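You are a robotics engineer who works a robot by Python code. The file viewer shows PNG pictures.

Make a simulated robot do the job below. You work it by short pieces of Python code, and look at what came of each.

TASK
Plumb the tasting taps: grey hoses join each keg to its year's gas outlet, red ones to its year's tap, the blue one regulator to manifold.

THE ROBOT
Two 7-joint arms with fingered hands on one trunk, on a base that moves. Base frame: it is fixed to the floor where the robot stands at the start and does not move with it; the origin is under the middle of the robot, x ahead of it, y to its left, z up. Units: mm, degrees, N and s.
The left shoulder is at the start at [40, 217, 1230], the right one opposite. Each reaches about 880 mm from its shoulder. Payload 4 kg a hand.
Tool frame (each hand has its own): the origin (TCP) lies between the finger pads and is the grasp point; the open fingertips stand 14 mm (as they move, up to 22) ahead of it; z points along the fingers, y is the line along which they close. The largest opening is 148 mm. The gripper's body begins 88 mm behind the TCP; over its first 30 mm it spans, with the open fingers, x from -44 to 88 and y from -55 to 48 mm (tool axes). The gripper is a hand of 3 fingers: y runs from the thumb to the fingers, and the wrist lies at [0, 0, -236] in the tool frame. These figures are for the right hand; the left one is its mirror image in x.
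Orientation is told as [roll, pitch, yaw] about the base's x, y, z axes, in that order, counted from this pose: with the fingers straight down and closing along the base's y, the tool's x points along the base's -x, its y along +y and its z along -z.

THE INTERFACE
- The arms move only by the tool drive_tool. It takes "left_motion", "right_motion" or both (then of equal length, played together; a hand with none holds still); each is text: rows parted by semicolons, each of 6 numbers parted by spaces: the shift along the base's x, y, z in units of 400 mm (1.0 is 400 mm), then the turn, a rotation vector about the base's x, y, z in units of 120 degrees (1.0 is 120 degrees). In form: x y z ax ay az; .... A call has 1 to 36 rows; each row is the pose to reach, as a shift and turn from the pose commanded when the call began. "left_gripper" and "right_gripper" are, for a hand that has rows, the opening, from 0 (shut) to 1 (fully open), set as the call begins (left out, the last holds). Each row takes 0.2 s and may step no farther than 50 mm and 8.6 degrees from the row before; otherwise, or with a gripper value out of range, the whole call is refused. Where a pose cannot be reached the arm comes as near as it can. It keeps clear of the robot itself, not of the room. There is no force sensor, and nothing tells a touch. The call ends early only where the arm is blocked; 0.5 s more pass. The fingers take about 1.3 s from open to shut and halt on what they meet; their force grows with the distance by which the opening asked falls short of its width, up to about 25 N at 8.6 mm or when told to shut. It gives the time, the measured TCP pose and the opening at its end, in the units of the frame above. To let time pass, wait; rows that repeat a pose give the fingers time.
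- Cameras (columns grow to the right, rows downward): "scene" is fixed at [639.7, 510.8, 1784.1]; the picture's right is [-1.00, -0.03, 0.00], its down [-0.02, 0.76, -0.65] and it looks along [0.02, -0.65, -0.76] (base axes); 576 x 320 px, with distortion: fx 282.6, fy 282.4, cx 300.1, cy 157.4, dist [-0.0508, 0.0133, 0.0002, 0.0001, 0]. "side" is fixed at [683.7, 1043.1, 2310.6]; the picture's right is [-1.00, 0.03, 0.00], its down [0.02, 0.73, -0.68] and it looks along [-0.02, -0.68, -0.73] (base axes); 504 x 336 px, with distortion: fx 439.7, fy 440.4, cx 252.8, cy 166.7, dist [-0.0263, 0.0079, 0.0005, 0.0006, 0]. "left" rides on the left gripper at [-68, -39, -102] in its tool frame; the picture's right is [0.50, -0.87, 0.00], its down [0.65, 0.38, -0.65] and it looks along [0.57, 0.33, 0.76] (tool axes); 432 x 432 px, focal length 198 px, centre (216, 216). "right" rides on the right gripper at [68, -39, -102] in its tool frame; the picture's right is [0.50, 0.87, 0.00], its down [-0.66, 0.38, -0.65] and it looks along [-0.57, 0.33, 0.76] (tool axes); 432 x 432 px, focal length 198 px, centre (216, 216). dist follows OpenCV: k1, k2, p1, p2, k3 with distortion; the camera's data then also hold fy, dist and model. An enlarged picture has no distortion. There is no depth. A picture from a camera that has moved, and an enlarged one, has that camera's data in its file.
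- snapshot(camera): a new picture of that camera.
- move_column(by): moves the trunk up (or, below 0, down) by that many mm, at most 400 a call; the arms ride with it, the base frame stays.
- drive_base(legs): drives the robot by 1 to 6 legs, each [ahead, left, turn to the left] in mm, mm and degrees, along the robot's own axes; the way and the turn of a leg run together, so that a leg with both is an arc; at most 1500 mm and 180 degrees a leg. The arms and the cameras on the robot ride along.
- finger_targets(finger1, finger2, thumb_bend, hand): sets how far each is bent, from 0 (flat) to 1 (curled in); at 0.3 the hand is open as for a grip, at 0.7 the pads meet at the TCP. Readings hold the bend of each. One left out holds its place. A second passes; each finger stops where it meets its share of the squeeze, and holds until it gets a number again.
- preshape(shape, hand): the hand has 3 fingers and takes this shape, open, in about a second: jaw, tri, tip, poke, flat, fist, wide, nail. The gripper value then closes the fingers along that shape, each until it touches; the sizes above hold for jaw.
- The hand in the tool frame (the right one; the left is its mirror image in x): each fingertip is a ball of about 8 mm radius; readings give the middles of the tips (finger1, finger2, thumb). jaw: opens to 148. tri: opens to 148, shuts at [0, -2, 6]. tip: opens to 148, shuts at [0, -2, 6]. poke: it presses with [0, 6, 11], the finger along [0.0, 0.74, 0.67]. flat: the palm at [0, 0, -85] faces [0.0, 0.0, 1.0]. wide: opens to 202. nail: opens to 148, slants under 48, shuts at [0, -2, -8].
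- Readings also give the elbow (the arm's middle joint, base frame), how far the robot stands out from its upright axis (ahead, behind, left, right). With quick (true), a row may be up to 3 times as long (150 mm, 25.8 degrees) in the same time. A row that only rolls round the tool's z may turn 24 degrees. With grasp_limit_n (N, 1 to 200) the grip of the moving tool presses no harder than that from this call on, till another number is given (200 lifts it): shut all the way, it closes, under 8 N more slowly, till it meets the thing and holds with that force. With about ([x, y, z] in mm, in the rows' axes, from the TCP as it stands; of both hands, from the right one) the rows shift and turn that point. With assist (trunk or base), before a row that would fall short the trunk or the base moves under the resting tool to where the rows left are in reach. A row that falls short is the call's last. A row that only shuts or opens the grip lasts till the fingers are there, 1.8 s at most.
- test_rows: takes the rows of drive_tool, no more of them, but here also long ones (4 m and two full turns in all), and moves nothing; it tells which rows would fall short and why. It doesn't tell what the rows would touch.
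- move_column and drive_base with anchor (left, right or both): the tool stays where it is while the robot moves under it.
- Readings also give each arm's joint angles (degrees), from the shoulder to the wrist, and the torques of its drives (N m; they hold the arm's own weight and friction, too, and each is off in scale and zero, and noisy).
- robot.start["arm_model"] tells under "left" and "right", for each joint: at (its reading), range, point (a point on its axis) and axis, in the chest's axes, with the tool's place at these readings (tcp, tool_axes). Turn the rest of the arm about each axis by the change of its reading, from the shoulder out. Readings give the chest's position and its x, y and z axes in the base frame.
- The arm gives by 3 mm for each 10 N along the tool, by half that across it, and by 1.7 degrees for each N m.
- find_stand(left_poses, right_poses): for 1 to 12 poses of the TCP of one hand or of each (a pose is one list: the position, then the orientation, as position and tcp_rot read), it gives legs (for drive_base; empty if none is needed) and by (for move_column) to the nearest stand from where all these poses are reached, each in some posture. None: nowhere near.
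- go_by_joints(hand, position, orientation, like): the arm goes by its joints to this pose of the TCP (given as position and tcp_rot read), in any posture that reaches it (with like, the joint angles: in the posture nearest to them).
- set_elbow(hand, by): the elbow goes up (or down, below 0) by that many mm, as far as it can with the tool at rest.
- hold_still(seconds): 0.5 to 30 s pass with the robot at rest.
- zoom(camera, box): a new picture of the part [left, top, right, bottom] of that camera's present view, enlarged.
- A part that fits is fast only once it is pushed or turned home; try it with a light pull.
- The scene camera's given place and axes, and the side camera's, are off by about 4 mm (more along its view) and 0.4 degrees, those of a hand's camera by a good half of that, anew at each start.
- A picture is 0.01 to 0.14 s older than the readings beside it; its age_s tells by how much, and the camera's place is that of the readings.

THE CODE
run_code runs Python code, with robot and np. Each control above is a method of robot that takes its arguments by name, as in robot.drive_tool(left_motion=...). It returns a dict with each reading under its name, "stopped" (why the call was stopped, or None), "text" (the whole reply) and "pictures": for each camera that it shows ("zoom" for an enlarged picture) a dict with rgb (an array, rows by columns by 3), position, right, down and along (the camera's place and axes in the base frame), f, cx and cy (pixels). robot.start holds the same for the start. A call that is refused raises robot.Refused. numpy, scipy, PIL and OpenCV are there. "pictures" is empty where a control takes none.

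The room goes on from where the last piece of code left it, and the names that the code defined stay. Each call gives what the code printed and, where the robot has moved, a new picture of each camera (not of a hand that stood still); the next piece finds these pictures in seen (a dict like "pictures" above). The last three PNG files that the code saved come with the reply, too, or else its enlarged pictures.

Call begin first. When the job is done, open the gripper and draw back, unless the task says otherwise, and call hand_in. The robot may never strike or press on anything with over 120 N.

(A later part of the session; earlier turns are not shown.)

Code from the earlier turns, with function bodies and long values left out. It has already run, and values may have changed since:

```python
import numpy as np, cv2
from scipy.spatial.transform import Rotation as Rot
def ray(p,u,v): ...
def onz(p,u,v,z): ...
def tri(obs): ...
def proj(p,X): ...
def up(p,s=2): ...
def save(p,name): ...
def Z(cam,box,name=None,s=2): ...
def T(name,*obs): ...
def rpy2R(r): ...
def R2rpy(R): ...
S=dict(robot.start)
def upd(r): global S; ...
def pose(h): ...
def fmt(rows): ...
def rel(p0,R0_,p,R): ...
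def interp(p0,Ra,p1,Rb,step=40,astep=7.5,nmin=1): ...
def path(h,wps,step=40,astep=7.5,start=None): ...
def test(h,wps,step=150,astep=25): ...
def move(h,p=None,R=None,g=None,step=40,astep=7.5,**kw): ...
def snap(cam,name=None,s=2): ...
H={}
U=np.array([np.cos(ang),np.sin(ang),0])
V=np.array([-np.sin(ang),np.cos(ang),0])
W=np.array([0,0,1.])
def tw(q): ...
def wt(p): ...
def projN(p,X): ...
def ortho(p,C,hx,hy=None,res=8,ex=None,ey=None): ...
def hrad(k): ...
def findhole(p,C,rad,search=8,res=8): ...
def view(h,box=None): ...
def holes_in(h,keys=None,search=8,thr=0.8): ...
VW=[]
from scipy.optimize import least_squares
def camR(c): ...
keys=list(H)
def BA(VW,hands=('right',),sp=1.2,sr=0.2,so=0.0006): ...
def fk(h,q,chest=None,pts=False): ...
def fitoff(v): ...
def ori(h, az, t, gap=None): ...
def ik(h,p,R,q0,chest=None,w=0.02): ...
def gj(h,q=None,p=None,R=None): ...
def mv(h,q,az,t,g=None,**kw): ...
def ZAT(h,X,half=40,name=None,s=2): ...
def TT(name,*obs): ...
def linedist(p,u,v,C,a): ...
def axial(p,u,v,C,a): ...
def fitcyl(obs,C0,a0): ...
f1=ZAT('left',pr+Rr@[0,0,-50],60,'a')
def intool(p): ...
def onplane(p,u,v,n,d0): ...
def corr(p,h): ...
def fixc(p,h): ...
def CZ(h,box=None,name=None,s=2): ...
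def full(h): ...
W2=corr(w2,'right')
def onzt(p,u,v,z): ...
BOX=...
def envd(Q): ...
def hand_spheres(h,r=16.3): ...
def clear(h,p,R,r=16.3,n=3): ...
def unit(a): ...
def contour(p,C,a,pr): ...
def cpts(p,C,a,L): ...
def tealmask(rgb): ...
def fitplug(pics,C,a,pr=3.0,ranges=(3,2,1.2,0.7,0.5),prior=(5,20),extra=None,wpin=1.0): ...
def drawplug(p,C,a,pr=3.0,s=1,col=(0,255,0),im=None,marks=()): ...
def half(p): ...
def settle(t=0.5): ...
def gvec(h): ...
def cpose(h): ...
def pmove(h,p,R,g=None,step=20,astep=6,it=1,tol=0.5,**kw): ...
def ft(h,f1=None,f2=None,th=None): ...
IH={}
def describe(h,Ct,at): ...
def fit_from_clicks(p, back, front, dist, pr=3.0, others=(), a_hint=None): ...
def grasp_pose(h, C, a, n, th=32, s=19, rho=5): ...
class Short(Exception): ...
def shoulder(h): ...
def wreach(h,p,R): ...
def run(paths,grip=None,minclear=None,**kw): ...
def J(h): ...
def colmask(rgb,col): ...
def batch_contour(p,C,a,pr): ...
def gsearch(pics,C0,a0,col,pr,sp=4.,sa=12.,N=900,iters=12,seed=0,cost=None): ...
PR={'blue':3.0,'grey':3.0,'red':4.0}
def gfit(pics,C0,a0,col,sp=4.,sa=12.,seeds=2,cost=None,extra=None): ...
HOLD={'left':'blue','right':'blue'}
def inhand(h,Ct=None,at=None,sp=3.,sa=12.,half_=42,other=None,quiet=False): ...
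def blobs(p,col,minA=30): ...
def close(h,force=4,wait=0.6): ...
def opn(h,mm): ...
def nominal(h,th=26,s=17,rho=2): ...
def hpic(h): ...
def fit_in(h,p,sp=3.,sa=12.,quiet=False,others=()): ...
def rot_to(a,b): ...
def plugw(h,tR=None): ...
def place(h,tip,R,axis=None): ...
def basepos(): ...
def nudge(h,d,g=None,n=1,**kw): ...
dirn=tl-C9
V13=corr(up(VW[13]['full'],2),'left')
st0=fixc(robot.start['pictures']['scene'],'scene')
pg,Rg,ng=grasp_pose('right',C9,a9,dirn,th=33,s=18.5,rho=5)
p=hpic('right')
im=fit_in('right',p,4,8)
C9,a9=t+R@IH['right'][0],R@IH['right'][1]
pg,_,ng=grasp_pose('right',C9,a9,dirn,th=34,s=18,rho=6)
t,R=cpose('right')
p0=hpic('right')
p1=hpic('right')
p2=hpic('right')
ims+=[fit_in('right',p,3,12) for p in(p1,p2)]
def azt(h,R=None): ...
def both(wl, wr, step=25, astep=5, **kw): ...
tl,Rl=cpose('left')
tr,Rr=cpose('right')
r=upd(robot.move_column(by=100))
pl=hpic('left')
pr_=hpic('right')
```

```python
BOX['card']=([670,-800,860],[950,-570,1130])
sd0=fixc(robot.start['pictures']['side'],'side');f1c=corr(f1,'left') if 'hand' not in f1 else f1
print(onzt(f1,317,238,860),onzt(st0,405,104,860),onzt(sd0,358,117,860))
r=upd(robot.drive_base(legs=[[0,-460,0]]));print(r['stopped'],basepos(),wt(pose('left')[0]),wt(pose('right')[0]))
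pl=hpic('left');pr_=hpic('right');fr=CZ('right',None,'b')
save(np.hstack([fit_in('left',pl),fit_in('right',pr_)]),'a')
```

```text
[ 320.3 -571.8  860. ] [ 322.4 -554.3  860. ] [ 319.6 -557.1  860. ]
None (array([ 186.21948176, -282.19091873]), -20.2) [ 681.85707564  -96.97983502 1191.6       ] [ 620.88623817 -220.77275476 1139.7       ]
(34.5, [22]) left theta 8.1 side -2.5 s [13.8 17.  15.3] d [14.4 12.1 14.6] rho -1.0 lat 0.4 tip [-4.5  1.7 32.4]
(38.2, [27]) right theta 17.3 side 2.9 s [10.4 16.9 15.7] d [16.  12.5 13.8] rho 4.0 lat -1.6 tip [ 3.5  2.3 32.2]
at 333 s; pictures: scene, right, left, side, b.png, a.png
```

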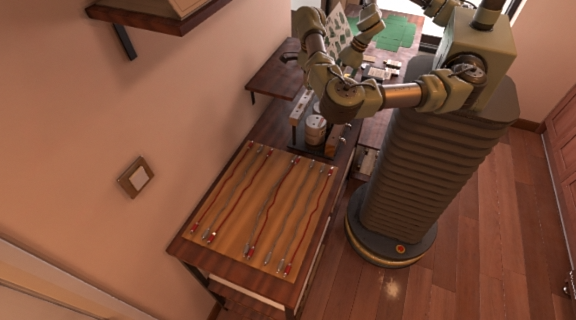

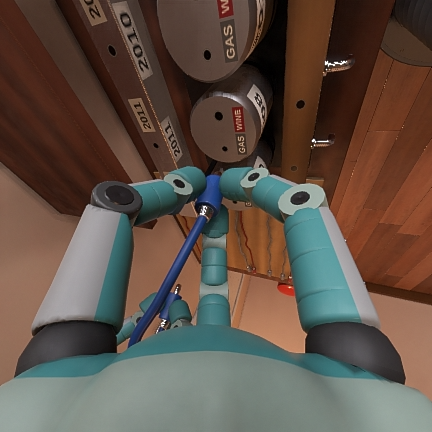

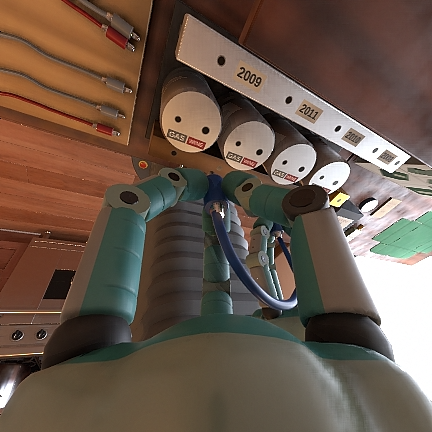

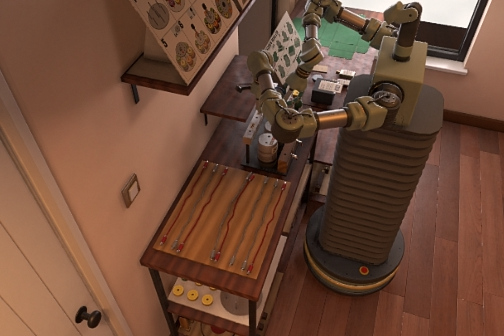

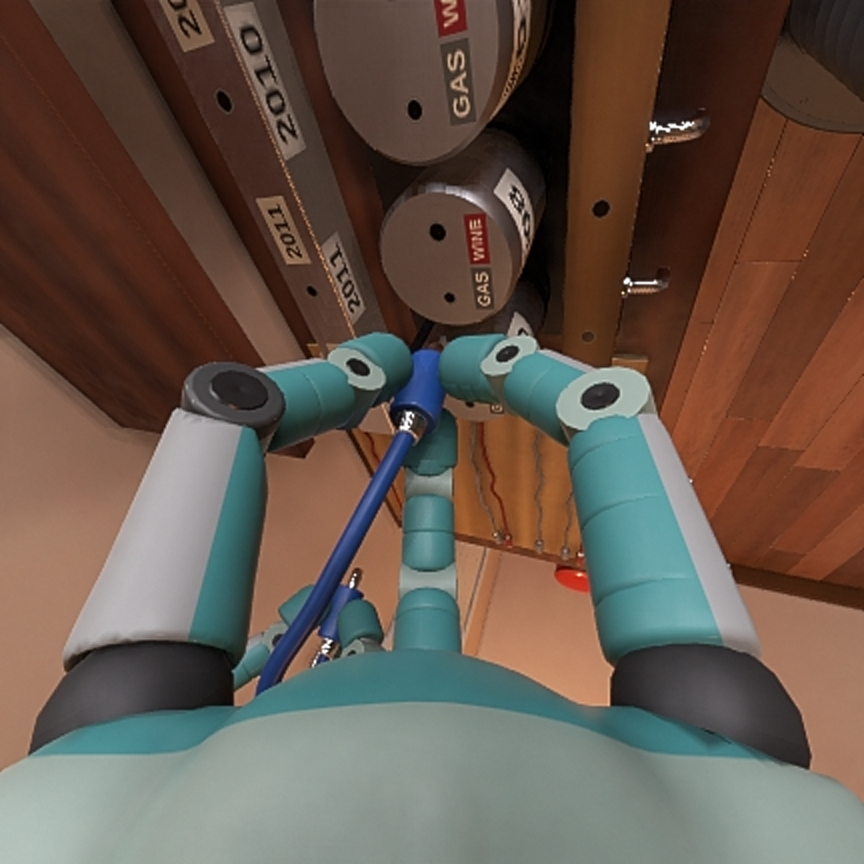

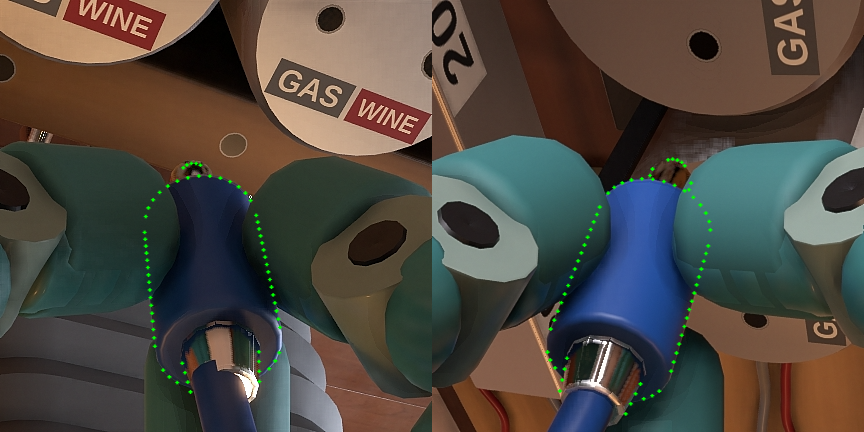

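```python
BOX['table2']=([318,-1500,800],[974,-555,860])
def locate(p,ks=None,search=4,thr=0.82,prior=2.0,show=False):
    obs={};hh,ww=p['rgb'].shape[:2];tm=tealmask(p['rgb'])
    for k in ks or keys:
        if (H[k]-p['position'])@p['along']<40:continue
        u=proj(p,H[k])
        if not(8<u[0]<ww-8 and 8<u[1]<hh-8) or tm[int(u[1]),int(u[0])]:continue
        X,sc,im=findhole(p,H[k],hrad(k),search)
        if sc>thr:obs[k]=X
    def f(x):
        r=[]
        for k,X in obs.items():
            d=unit(X-p['position']);e=H[k]+x-p['position'];r+=list((e-(e@d)*d)/(0.1+0.0012*np.linalg.norm(e)))
        return np.r_[r,x/prior]
    s=least_squares(f,np.zeros(3),loss='soft_l1')
    if show:print({k:wt(X-H[k])[:2].round(1).tolist() for k,X in obs.items()},'off',wt(s.x).round(2))
    return s.x,obs
def axis_t(du,dv=0): return unit(tw([np.tan(np.radians(du)),np.tan(np.radians(dv)),-1]))
p1,R1=place('right',H['Min']+tw([-45,0,45]),ori('right',0,22),axis_t(5));p2,_=place('right',H['Min']+tw([-10,0,10]),R1)
print(azt('right',R1),clear('right',p1,R1),clear('right',p2,R1))
Rl=ori('left',-95,10);l1=p1+tw([55,125,70]);l2=p2+tw([55,125,80]);print(wt(l2),clear('left',l2,Rl),wreach('left',l2,Rl))
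tr,_=cpose('right');cpose('left')
both([(l1+W*30,Rl),(l1,Rl),(l2,Rl)],[(p1+W*30,R1),(p1,R1),(p2,R1)],verbose=True)
pr_=hpic('right');fr=CZ('right',[60,20,380,340],'b');off,obs=locate(fr,show=True);locate(pr_,show=True)
save(fit_in('right',pr_),'a');tip,a_=plugw('right',pr_['tcp']);print(wt(tip-H['Min']-off),wt(a_))
```

```text
(np.float64(-0.9), np.float64(22.3), np.float64(3.1)) [('shelf', 51.0), ('card', 64.2), ('man', 69.0)] [('shelf', 12.7), ('man', 23.9), ('card', 34.1)]
[ 777.90179542 -330.14248001 1156.43392271] [('shelf', 43.2), ('wall', 97.6), ('man', 106.0)] 602.2625473549828
left at [ 779.  -330.8 1158.2] err 2.2 mm 0.2 deg gap 11.3 J [93, 2, -82, 56, -121, 110, -16]
right at [ 723.  -456.2 1076.4] err 1.1 mm 0.3 deg gap 11.5 J [102, 40, -113, 115, -132, 76, 120]
{'K3w': [-0.4, 0.4], 'K3g': [-0.4, 0.3], 'K2w': [-0.9, -0.1], 'M3': [-0.6, -0.1], 'M2': [-0.7, -0.5]} off [-0.42  0.43 -0.3 ]
{'Min': [-0.7, 0.6], 'M3': [-0.9, 0.4]} off [-0.6   0.73 -0.24]
(38.1, [30]) right theta 16.9 side 3.8 s [10.7 17.3 15.6] d [16.2 12.2 14. ] rho 4.1 lat -1.8 tip [ 3.4  1.9 32.4]
[-10.34742817  -1.21441818   8.88729332] [ 0.09261396 -0.01325164 -0.99561391]
at 337 s; pictures: scene, right, left, side, b.png, a.png
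```

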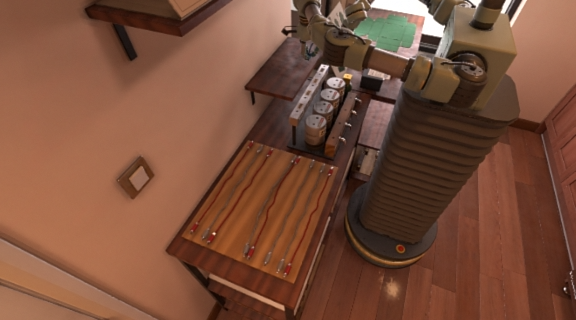

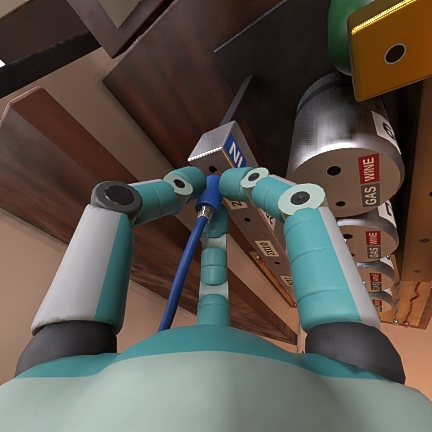

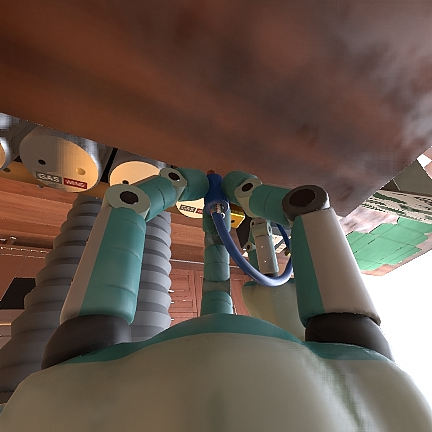

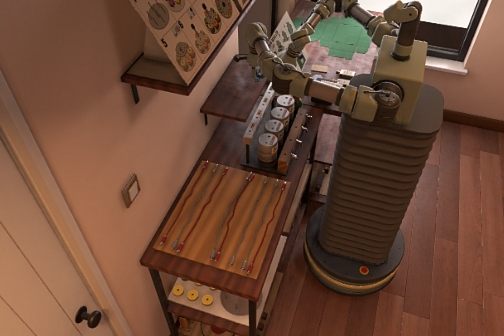

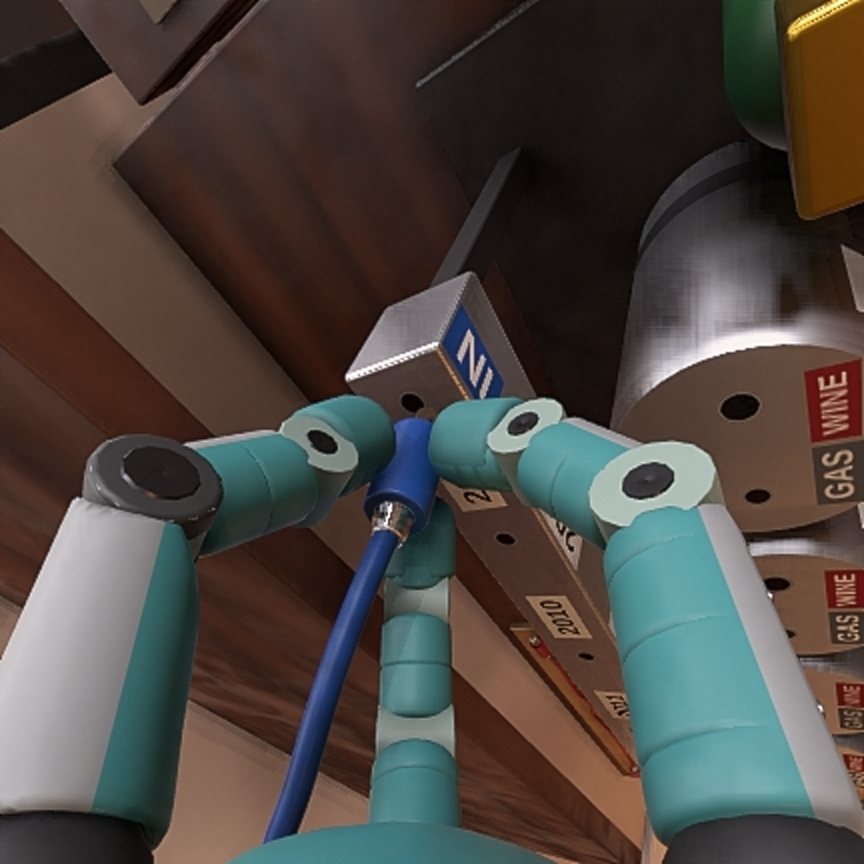

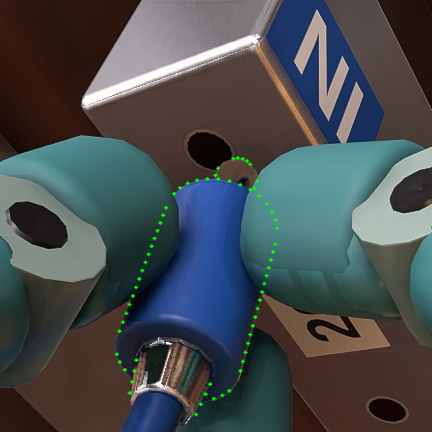

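```python
OFF=off.copy()
def measure(h,k,glob=False,wide=True):
    global OFF
    p=hpic(h);fr=CZ(h,[60,20,380,340],None,s=1) if wide else None
    Ct,at=IH[h];t,R=p['tcp'];col=HOLD[h]
    if glob:C,a,n=gfit([p],t+R@Ct,R@at,col,2,7,seeds=1)
    else:C,a,n=fitplug([p],t+R@Ct,R@at,PR[col],ranges=(1.2,.8,.5),prior=(1.5,4))
    IH[h]=(R.T@(C-t),R.T@a)
    o1,ob1=locate(p,thr=.88);o2,ob2=locate(up(fr,2),thr=.85) if wide else (o1,{})
    if len(ob2)>=2:OFF=o2
    elif len(ob1)>=1:OFF=o1
    e=wt(C+12*a-H[k]-OFF);aw=wt(a)
    print('t %.1f'%S['t'],n,'tip-hole',e.round(2),'tilt',np.degrees(np.arctan2(aw[:2],-aw[2])).round(1),'off',wt(OFF).round(1),len(ob2),'tcp',wt(t).round(1));describe(h,*IH[h])
    im=drawplug(p,C,a,PR[col]);ph=np.linspace(0,2*np.pi,24)[:-1]
    for u in projN(p,H[k]+OFF+hrad(k)*(np.cos(ph)[:,None]*U+np.sin(ph)[:,None]*V)):cv2.circle(im,(int(u[0]*8),int(u[1]*8)),8,(255,255,0),-1,cv2.LINE_AA,3)
    return e,im
e=wt(tip-H['Min']-off);ims=[]
nudge('right',tw(np.array([0,0,3])-e),n=2);e,im=measure('right','Min');ims.append(im)
nudge('right',tw(np.array([0,0,1.5])-e));e,im=measure('right','Min');ims.append(im)
save(np.hstack(ims),'a');print(S['right_fingertips'],S['right_joint torques'])
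```

```text
t 338.7 [30] tip-hole [-0.76 -0.76  3.87] tilt [ 5.8 -0.4] off [-0.2 -0.2  1.2] 6 tcp [ 732.  -455.6 1071. ]
right theta 16.3 side 3.4 s [10.2 16.5 15. ] d [15.7 12.8 13.7] rho 3.6 lat -1.3 tip [ 3.5  1.7 31.7]
t 339.4 [29] tip-hole [0.64 0.99 1.64] tilt [ 6.3 -0.3] off [0.7 0.3 0.1] 7 tcp [ 734.1 -453.4 1067.7]
right theta 16.0 side 3.4 s [10.4 16.5 15.1] d [15.7 12.8 13.7] rho 3.5 lat -1.4 tip [ 3.4  1.7 31.8]
[[10.9, 6.7, 6.0], [-13.3, 8.1, 6.2], [0.5, -13.6, 5.8]] [15.16, -1.04, 5.71, 1.14, -0.35, -0.14, -0.03]
at 340 s; pictures: scene, right, side, a.png
```

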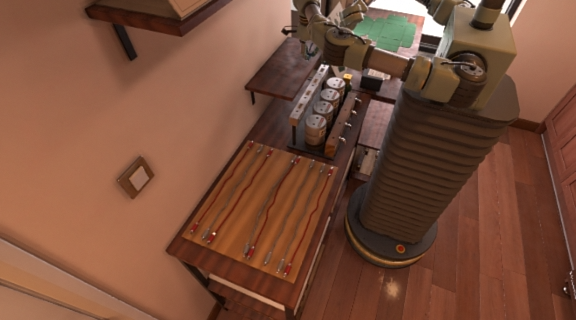

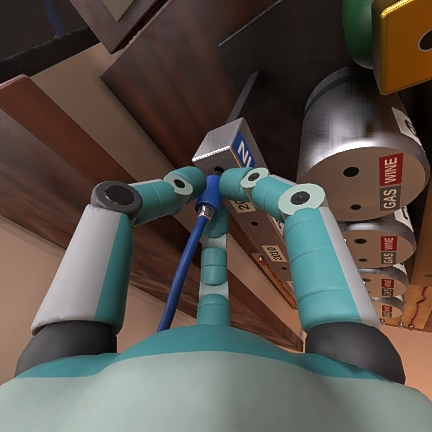

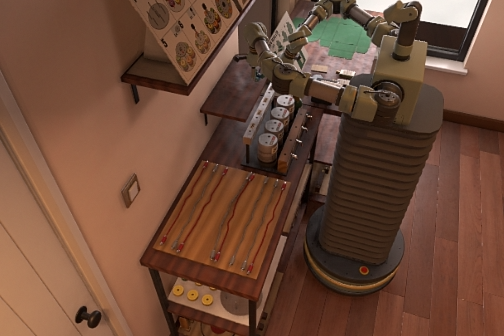

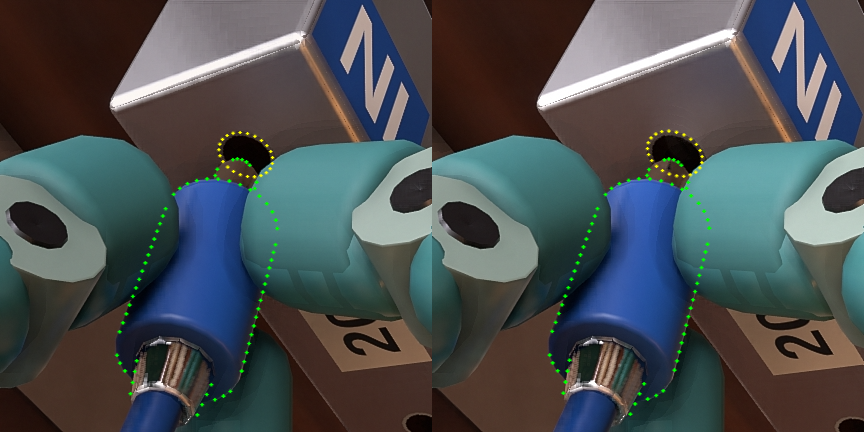

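```python
ims=[]
nudge('right',tw([-0.3,-0.6,-2.5]));e,im=measure('right','Min');ims.append(im);print(S['right_joint torques'])
nudge('right',tw([0.2,0,-3]));e,im=measure('right','Min');ims.append(im);print(S['right_joint torques'])
save(np.hstack(ims),'a')
```

```text
t 342.6 [24] tip-hole [ 1.59  1.04 -2.29] tilt [ 6.7 -0.5] off [ 0.6 -0.4 -0.9] 6 tcp [ 733.7 -454.9 1064.2]
right theta 15.6 side 3.5 s [12.1 18.  16.6] d [16.5 11.7 14.4] rho 4.5 lat -2.3 tip [ 2.5  2.  33.6]
[15.1, -0.61, 5.44, 0.65, -0.34, -0.21, -0.05]
t 344.5 [31] tip-hole [ 3.18  2.36 -6.06] tilt [ 8.7 -0.9] off [ 0.8 -0.5 -0.3] 6 tcp [ 733.4 -454.7 1062.7]
right theta 13.5 side 3.9 s [14.6 19.9 18.3] d [17.6 10.3 15.6] rho 5.3 lat -3.5 tip [ 0.9  2.2 36. ]
[14.99, -1.19, 5.51, 0.71, -0.21, -0.18, -0.05]
at 345 s; pictures: scene, right, side, a.png
```

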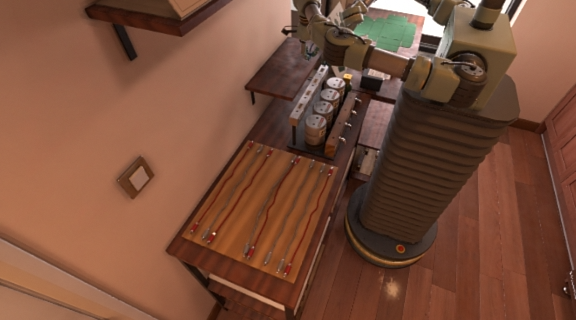

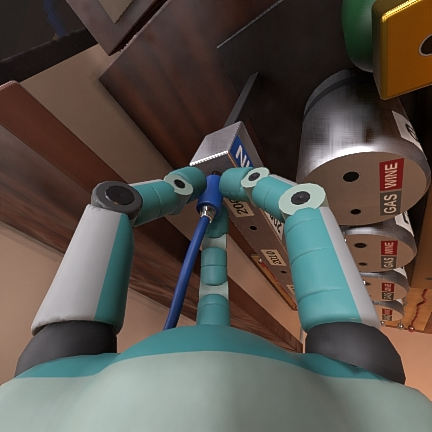

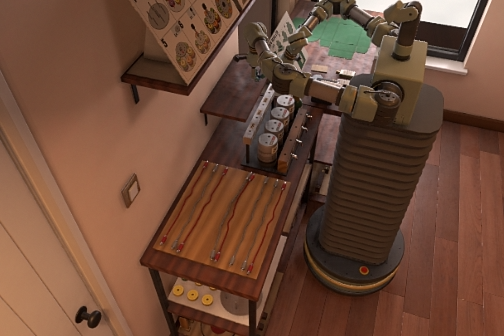

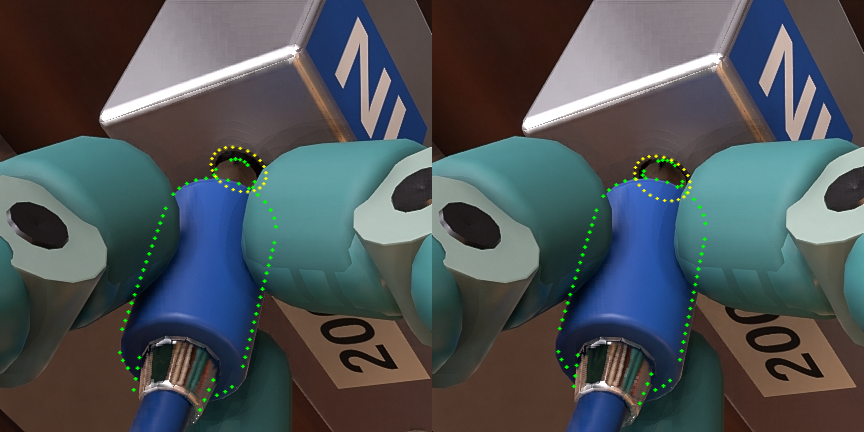

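```python
IH['right']=(np.array([3.4,1.7,31.8])-12*nominal('right',16.3)[1],unit(nominal('right',16.3)[1]+np.cross([0,0,1],gvec('right'))*np.sin(np.radians(3.4))))
ims=[]
for i in range(3):
    nudge('right',tw([0.2,0,-3]));e,im=measure('right','Min',glob=True);ims.append(im);print(S['right_joint torques'],S['right_fingertips'])
save(np.hstack(ims),'a')
```

```text
t 347.8 (38.4, [25]) tip-hole [ 0.71  0.62 -4.07] tilt [10.9  0.1] off [ 1.1  0.1 -0.6] 6 tcp [ 733.4 -454.  1060. ]
right theta 11.5 side 3.0 s [10.  15.  13.8] d [15.2 13.4 13.6] rho 2.7 lat -1.1 tip [ 2.2  1.  31. ]
[13.31, -0.37, 4.47, 0.6, 0.05, -0.05, -0.09] [[10.9, 6.9, 6.4], [-13.3, 8.1, 6.2], [0.5, -13.6, 5.8]]
t 350.2 (37.3, [28]) tip-hole [ 2.11  0.84 -6.44] tilt [ 9. -3.] off [ 1.3  0.6 -0.7] 6 tcp [ 734.1 -453.8 1058.6]
right theta 13.6 side 6.1 s [12.1 17.  14.4] d [17.4 11.4 15.2] rho 4.3 lat -3.1 tip [ 1.7  1.2 32.4]
[12.37, -0.61, 3.56, 0.62, 0.14, 0.1, -0.1] [[11.6, 5.7, 4.8], [-13.7, 8.4, 6.3], [0.5, -13.6, 5.8]]
t 352.8 (38.3, [30]) tip-hole [ 3.69  2.81 -7.14] tilt [10.4  0.5] off [ 1.1 -0.2  1. ] 6 tcp [ 734.5 -454.8 1057.9]
right theta 12.2 side 2.7 s [11.2 16.1 13.7] d [18.3  9.8 15.8] rho 5.0 lat -3.7 tip [-0.8  2.4 31.4]
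[11.55, -1.0, 3.0, 0.84, 0.2, 0.16, -0.07] [[11.6, 5.7, 4.8], [-13.9, 7.0, 5.1], [0.5, -13.6, 5.8]]
at 353 s; pictures: scene, right, side, a.png
```

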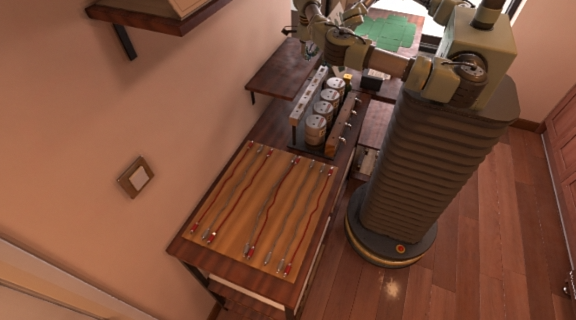

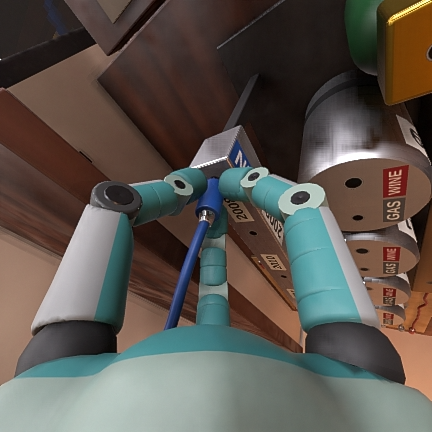

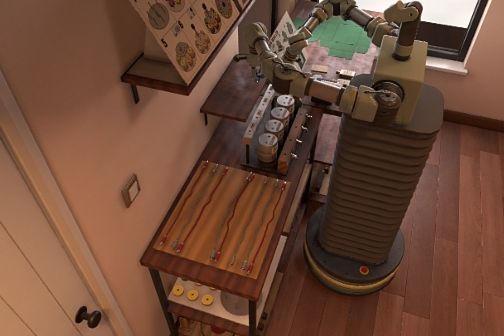

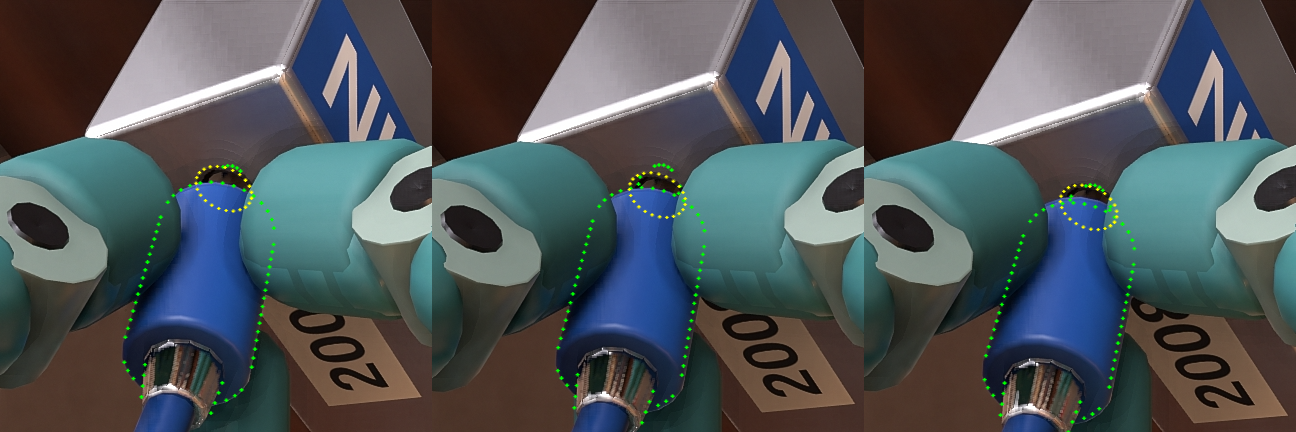

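```python
def force(h,tau0):
    q=S[h+'_joint angles'];p,R,PP,AX=fk(h,q,pts=True);Jv=np.array([np.cross(AX[i],p-PP[i])/1000 for i in range(7)])
    dt=np.array(S[h+'_joint torques'])-np.array(tau0);wg=np.array([.5,.5,.7,.7,1.5,1.5,1.5])
    return wt(-np.linalg.lstsq(Jv*wg[:,None],dt*wg,rcond=None)[0]).round(1)
def measure(h,k,inhole=False,sp=2,sa=6):
    global OFF
    p=hpic(h);fr=CZ(h,[60,20,380,340],None,s=1)
    o2,ob2=locate(up(fr,2),[x for x in keys if x!=k and x not in USED],thr=.85);o1,ob1=locate(p,[x for x in keys if x not in USED],thr=.9)
    if len(ob2)>=2:OFF=o2
    elif len(ob1)>=1:OFF=o1
    Ct,at=IH[h];t,R=p['tcp'];col=HOLD[h];Hk=H[k]+OFF;cost=extra=None
    if inhole:
        cost=lambda C,a:(np.cross(Hk-C,a)**2).sum(1)/0.5**2*.7
        extra=lambda C,a:np.cross(Hk-C,a)/0.15
    C,a,n=gfit([p],t+R@Ct,R@at,col,sp,sa,seeds=2,cost=cost,extra=extra)
    IH[h]=(R.T@(C-t),R.T@a);e=wt(C+12*a-Hk);aw=wt(a);tl=np.degrees(np.arctan2(aw[:2],-aw[2]))
    print('t %.1f'%S['t'],n,'tip-hole',e.round(2),'tilt',tl.round(1),'off',wt(OFF).round(1),len(ob2),'tcp',wt(t-OFF).round(1),'F',force(h,TAU0[h]));describe(h,*IH[h])
    im=drawplug(p,C,a,PR[col]);ph=np.linspace(0,2*np.pi,24)[:-1]
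    for u in projN(p,Hk+hrad(k)*(np.cos(ph)[:,None]*U+np.sin(ph)[:,None]*V)):cv2.circle(im,(int(u[0]*8),int(u[1]*8)),8,(255,255,0),-1,cv2.LINE_AA,3)
    return e,tl,im
USED=[];TAU0={'right':[15.1,-0.9,5.55,0.85,-0.3,-0.18,-0.04],'left':S['left_joint torques']}
def turn(h,d,rv,about=None,n=1,g=None):
    # shift d (world) and rotation vector rv (degrees, world) about a world point
    t,R=pose(h);D=Rot.from_rotvec(rv,degrees=True).as_matrix();c=t if about is None else np.array(about)
    rows=[]
    for i in range(1,n+1):
        Di=Rot.from_rotvec(np.array(rv)*i/n,degrees=True).as_matrix();rows.append([*((np.array(d)*i/n+c+Di@(t-c)-t)/400),*(np.array(rv)*i/n/120)])
    args={h+'_motion':fmt(rows)}
    if g is not None:args[h+'_gripper']=g
    r=upd(robot.drive_tool(**args))
    if r['stopped']:print('stopped',r['stopped'])
ims=[]
nudge('right',tw([0,0,3]));e,tl,im=measure('right','Min',True);ims.append(im)
t,R=pose('right');turn('right',tw([3.5,0,0]),-V*5,about=t+R@[0,0,6],n=2);e,tl,im=measure('right','Min',True);ims.append(im)
save(np.hstack(ims),'a')
```

```text
t 356.1 (34.4, [25]) tip-hole [ 0.78 -0.39 -5.98] tilt [ 7.2 -4. ] off [0.4 0.3 0.3] 6 tcp [ 733.5 -454.2 1057.1] F [ 0.9 -0.3  1.8]
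right theta 15.2 side 7.0 s [ 7.9 15.7 11.4] d [16.3 11.7 14.2] rho 3.5 lat -1.9 tip [ 3.   0.5 29.1]
t 359.6 (36.9, [24]) tip-hole [ 0.73  0.14 -4.09] tilt [10.4  1.4] off [1.8 0.4 0.4] 6 tcp [ 734.3 -454.7 1056.7] F [-1.8  1.4  1. ]
right theta 16.5 side 1.7 s [ 5.8 11.6 10.6] d [13.2 14.3 13.7] rho 1.3 lat -0.8 tip [ 4.1  2.5 26.4]
at 360 s; pictures: scene, right, side, a.png
```

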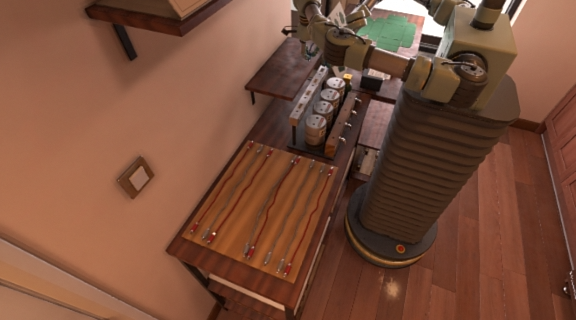

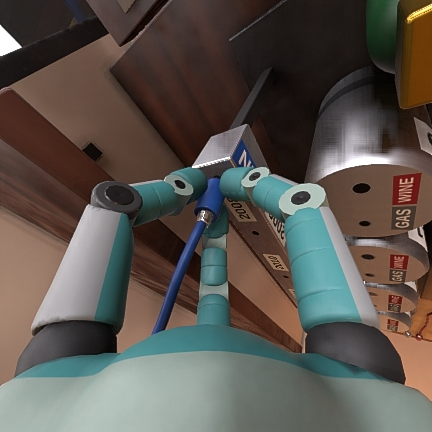

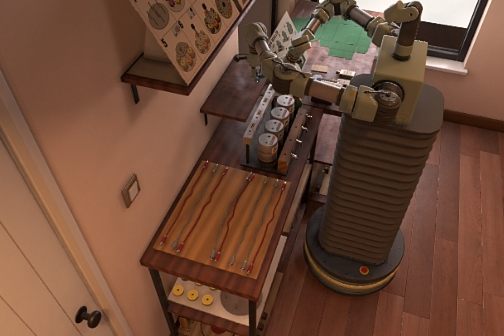

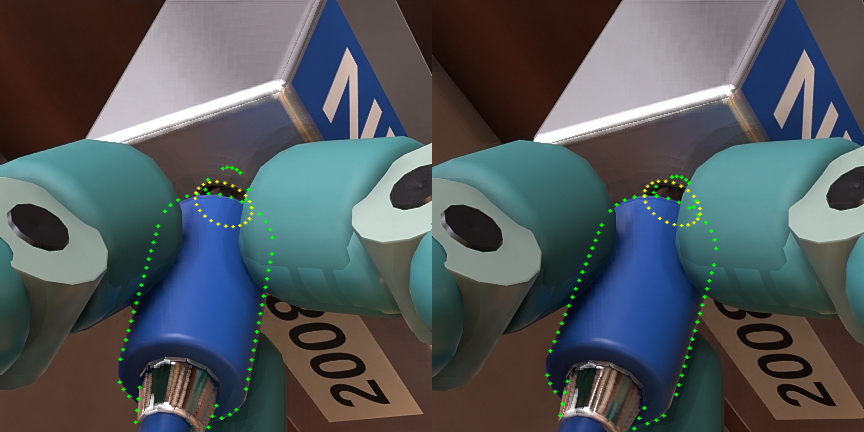

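```python
def rnow(h): t=np.array(S[h+'_fingertips']);return np.hypot(t[:,0],t[:,1])
print(clear('right',*cpose('right'),rnow('right')))
ims=[]
nudge('right',tw([2.5,0.5,0]));e,tl,im=measure('right','Min',True);ims.append(im);print(S['right_position'],S['right_joint torques'])
nudge('right',tw([0,0,-3]));e,tl,im=measure('right','Min',True);ims.append(im);print(S['right_position'],S['right_joint torques'])
print(clear('right',*cpose('right'),rnow('right')))
save(np.hstack(ims),'a')
```

```text
[('shelf', 2.5), ('man', 2.7), ('card', 23.5)]
t 363.0 (36.8, [29]) tip-hole [ 0.36  0.05 -4.33] tilt [4.6 1. ] off [-0.6 -0.2 -0.3] 6 tcp [ 736.5 -454.7 1056.6] F [-5.5 -0.5  4.1]
right theta 22.1 side 1.9 s [ 3.2 12.  10.8] d [13.3 14.4 13.8] rho 0.8 lat -0.7 tip [ 6.1  3.6 25.4]
[535.6, -679.5, 1056.2] [14.43, -0.95, 5.25, -0.86, -0.88, -0.47, -0.14]
t 366.3 (36.4, [27]) tip-hole [ 0.41  0.06 -5.77] tilt [4.4 0.2] off [0.7 0.6 1.2] 6 tcp [ 736.5 -454.3 1055. ] F [-4.6 -0.4  4.3]
right theta 22.6 side 2.8 s [ 2.9 12.1 10.5] d [13.4 14.3 13.8] rho 0.9 lat -0.7 tip [ 6.3  3.3 25.2]
[536.2, -681.4, 1056.3] [14.17, -0.82, 4.8, -0.25, -0.84, -0.38, -0.04]
[('man', 0.9), ('shelf', 1.7), ('card', 23.8)]
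at 369 s; pictures: scene, side, a.png
```

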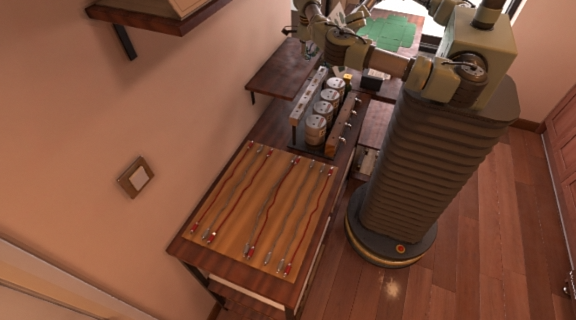

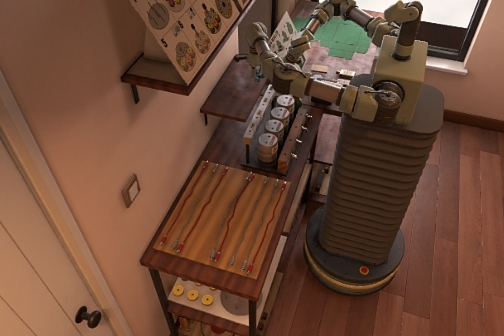

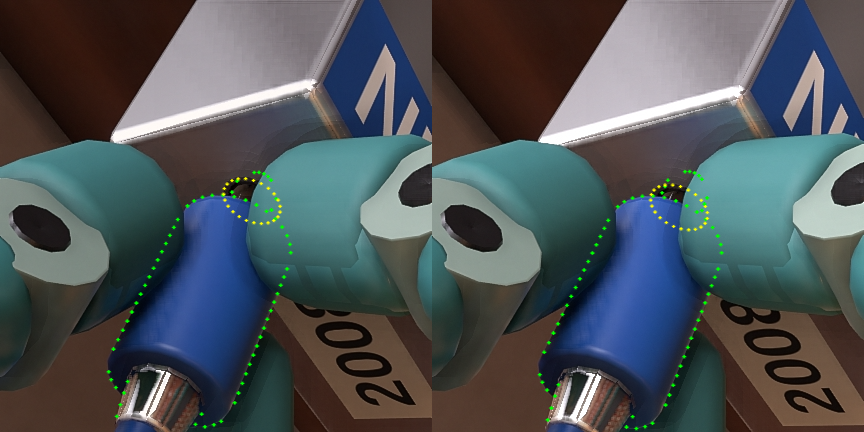

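```python
nudge('right',tw([-3,0,3.5]))
ft('right',0.65,0.635,0.635)
e,tl,im=measure('right','Min',True,sp=3,sa=8);save(im,'a')
def pinch_pose(h,Hk,depth,az,t,s=20,rho=8,axis=None):
    a=-W if axis is None else axis;C=Hk+a*(depth-12);R=ori(h,az,t);g=R@gvec(h)
    return C-s*a-rho*g-6*R[:,2],R
for t_ in(20,25,30):
    print(t_,[clear('right',*pinch_pose('right',H['Min'],d_,0,t_),np.array([11,r_,r_]),2) for d_,r_ in((5,20),(12,16))])
```

```text
None [0.65, 0.63, 0.63] r [17.6 21.4 21.7] [[14.9, 9.4, 6.2], [-18.5, 10.8, 5.8], [0.7, -21.7, 5.4]]
t 373.4 (44.9, [41]) tip-hole [ 0.31  0.18 -5.73] tilt [ 4.8 -0.1] off [ 0.5 -0.7 -0.2] 6 tcp [ 735.9 -454.2 1056.1] F [ 0.4  0.3 -0.7]
right theta 22.3 side 3.0 s [ 2.8 14.8 13. ] d [17.3 19.6 21.7] rho 1.2 lat -0.8 tip [ 6.4  3.3 26.4]
20 [[('shelf', 2.4), ('man', 12.1)], [('shelf', 3.7), ('man', 5.1)]]
25 [[('shelf', 4.1), ('man', 10.6)], [('man', 3.6), ('shelf', 6.2)]]
30 [[('shelf', 5.8), ('man', 9.1)], [('man', 2.1), ('shelf', 8.6)]]
at 374 s; pictures: scene, right, side, a.png
```

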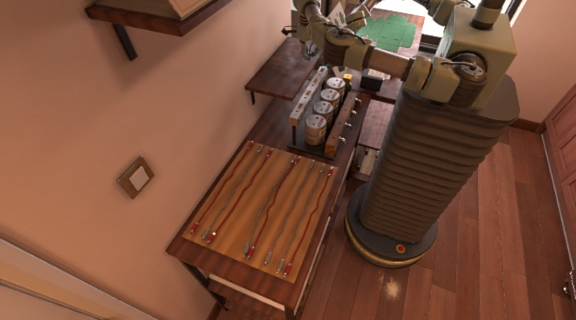

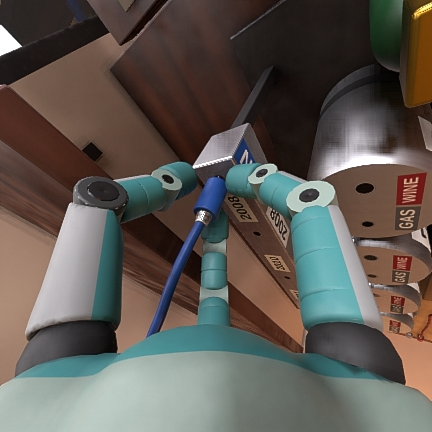

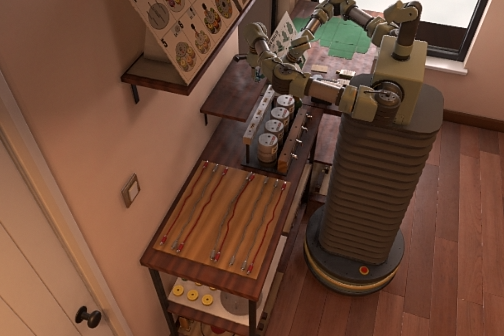

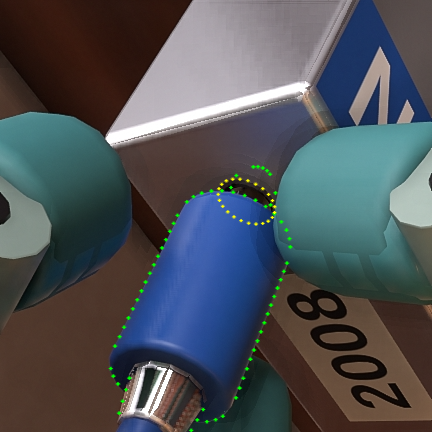

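```python
pp,Rp=pinch_pose('right',H['Min']+OFF,5.7,0,27,s=20,rho=8,axis=axis_t(4))
print(pmove('right',pp,Rp,step=5,it=0),wt(pp-OFF))
IH['right']=(Rp.T@(H['Min']+OFF+axis_t(4.8)*(5.7-12)-pp),Rp.T@axis_t(4.8))
e,tl,im1=measure('right','Min',True);TAU0['right']=S['right_joint torques']
r=nudge('right',[0,0,0],grasp_limit_n=15)
ft('right',0.675,0.655,0.655);ft('right',None,0.68,0.68)
e,tl,im2=measure('right','Min',True)
save(np.hstack([im1,im2]),'a')
```

```text
(np.float64(1.8333450149901362), np.float64(0.6200759091320374), None) [ 729.56865329 -453.30836349 1063.04769499]
t 377.1 (47.8, [44]) tip-hole [ 0.35  0.09 -6.48] tilt [ 4.4 -0.6] off [-0.4 -1.   1.4] 5 tcp [ 729.8 -453.6 1063.2] F [ 0.2  0.3 -0.5]
right theta 23.0 side 0.8 s [10.8 22.4 22.1] d [22.9 18.1 20. ] rho 7.3 lat -0.7 tip [ 4.6  3.  36.1]
None [0.67, 0.65, 0.65] r [13.5 17.5 16.2] [[11.5, 7.1, 5.7], [-14.7, 9.5, 6.2], [-0.5, -16.2, 6.1]]
None [0.67, 0.64, 0.68] r [13.5 17.2 13.6] [[11.5, 7.1, 5.7], [-14.4, 9.4, 8.7], [0.9, -13.6, 6.9]]
t 383.4 (31.5, [22]) tip-hole [ 0.57 -0.25 -5.98] tilt [ 6.2 -3.3] off [-0.3 -0.9  1.4] 6 tcp [ 730.  -453.1 1063.8] F [1.4 0.2 1.8]
right theta 21.3 side 3.5 s [13.5 19.4 18.7] d [18.6 14.2 13.5] rho 6.3 lat -1.4 tip [ 5.1  2.2 36.2]
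at 384 s; pictures: scene, right, side, a.png
```

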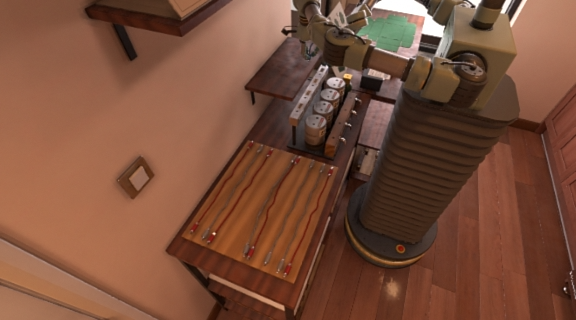

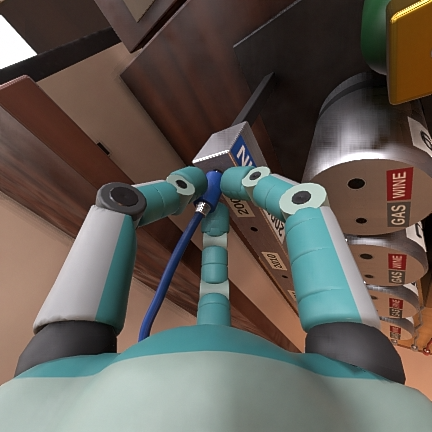

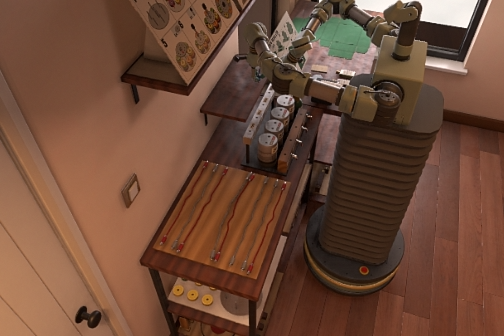

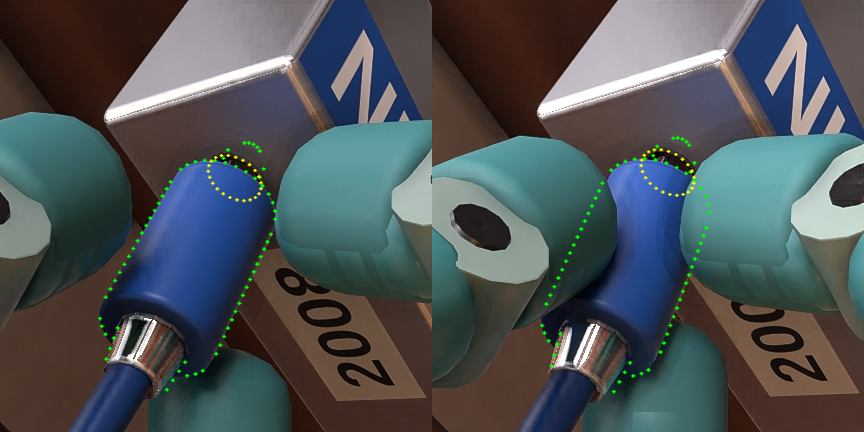

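```python
ims=[]
for d in([2.5,-0.3,-3],[0,0,-4],[0,0,-4]):
    nudge('right',tw(d));e,tl,im=measure('right','Min',True);ims.append(im);print(S['right_fingertips'])
save(np.hstack(ims),'a')
```

```text
t 386.8 (30.9, [21]) tip-hole [ 0.24 -0.22 -6.26] tilt [ 2.9 -3.3] off [1.1 1.4 2. ] 4 tcp [ 732.  -453.6 1062.2] F [-0.1  0.2  6.3]
right theta 24.4 side 3.7 s [11.  18.  17.2] d [17.7 13.9 13.5] rho 5.8 lat -1.8 tip [ 6.1  3.3 34. ]
[[11.5, 7.1, 5.7], [-14.4, 9.4, 8.7], [0.5, -13.3, 7.0]]
t 389.6 (27.2, [15]) tip-hole [ 0.01 -0.68 -7.71] tilt [-0.3 -4.9] off [-0.3  0.2  0.4] 6 tcp [ 732.3 -453.8 1056.7] F [-0.3 -0.1  3.6]
right theta 27.3 side 5.1 s [ 6.  14.4 13.2] d [18.5 13.4 12.4] rho 7.2 lat -2.2 tip [ 4.7  2.4 30.2]
[[11.5, 7.1, 5.7], [-14.4, 9.4, 8.7], [0.2, -11.7, 6.3]]
t 392.1 (29.9, [13]) tip-hole [ 0.37 -0.5  -8.  ] tilt [ 3.2 -4.1] off [ 0.4 -0.4  0.3] 6 tcp [ 732.6 -453.8 1055.2] F [ 1.4 -1.2  6.2]
right theta 24.1 side 4.3 s [ 5.8 14.  13.5] d [17.5  9.2 11.6] rho 5.5 lat -1.8 tip [ 4.2  2.3 29.1]
[[11.5, 7.1, 5.7], [-11.4, 5.9, 6.7], [0.6, -10.9, 4.6]]
at 392 s; pictures: scene, right, side, a.png
```

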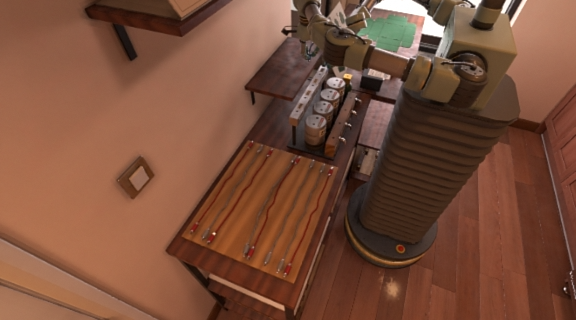

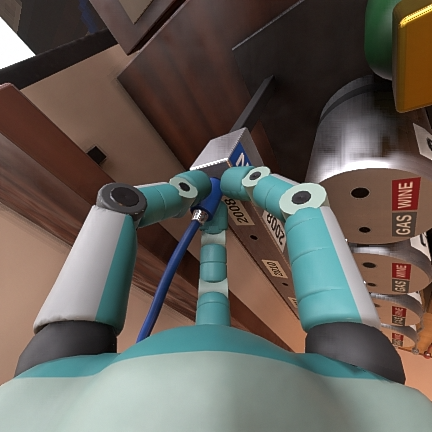

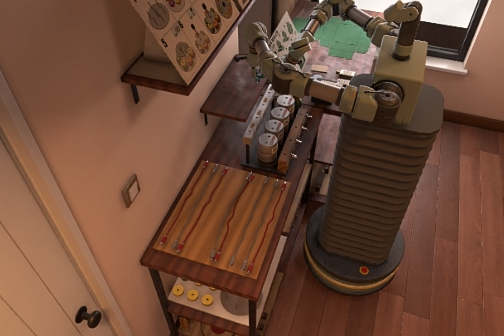

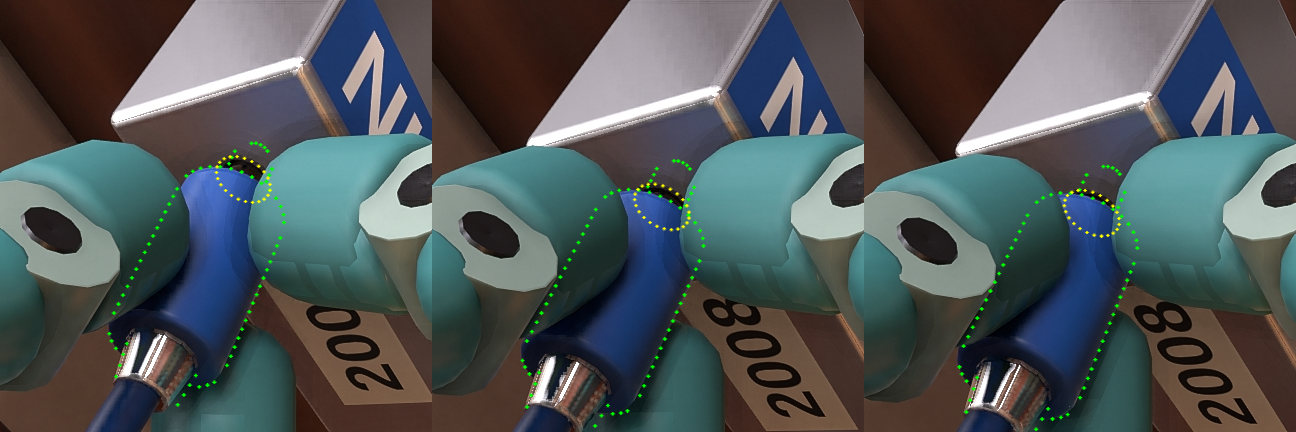

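```python
nudge('right',tw([0,0,3]))
ft('right',0.66,0.635,0.635)
e,tl,im0=measure('right','Min',True,sp=3,sa=6);dep=-e[2]
pp,Rp=pinch_pose('right',H['Min']+OFF,dep,0,27,s=33.5,rho=6.5,axis=axis_t(*tl));print(clear('right',pp,Rp,np.array([15,20,20])))
print(pmove('right',pp,Rp,step=6,it=0),wt(pp-OFF))
IH['right']=(Rp.T@(H['Min']+OFF+axis_t(*tl)*(dep-12)-pp),Rp.T@axis_t(*tl))
HB={'right':[170,125,260,215],'left':[172,125,262,215]}
e,tl,im1=measure('right','Min',True);TAU0['right']=S['right_joint torques']
save(np.hstack([im0,im1]),'a')
```

```text
None [0.66, 0.63, 0.63] r [15.3 20.6 20.6] [[13.0, 8.0, 6.0], [-17.7, 10.6, 6.3], [0.3, -20.6, 5.9]]
t 393.9 (45.2, [40]) tip-hole [ 0.21 -0.08 -7.61] tilt [ 2.9 -2.6] off [0.7 1.6 0.4] 5 tcp [ 731.6 -453.6 1055.3] F [ 0.6  0.1 -0.8]
right theta 24.0 side 2.7 s [ 4.6 15.4 14.1] d [20.  16.9 19.7] rho 6.6 lat -1.4 tip [ 3.2  2.  29.3]
[('shelf', 4.5), ('man', 20.2), ('card', 39.1)]
(np.float64(1.407846765230803), np.float64(0.26785725206777034), None) [ 730.80084106 -451.5918217  1075.291026  ]
t 395.3 (43.5, [40]) tip-hole [ 0.38  0.12 -7.12] tilt [ 4.5 -1.1] off [0.7 1.1 0. ] 7 tcp [ 731.3 -452.2 1074.8] F [ 0.  -0.1 -0.4]
right theta 22.6 side 1.3 s [24.1 34.  33.5] d [18.5 18.7 18.6] rho 4.8 lat 0.1 tip [11.   5.1 46.4]
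at 396 s; pictures: scene, right, side, a.png
```

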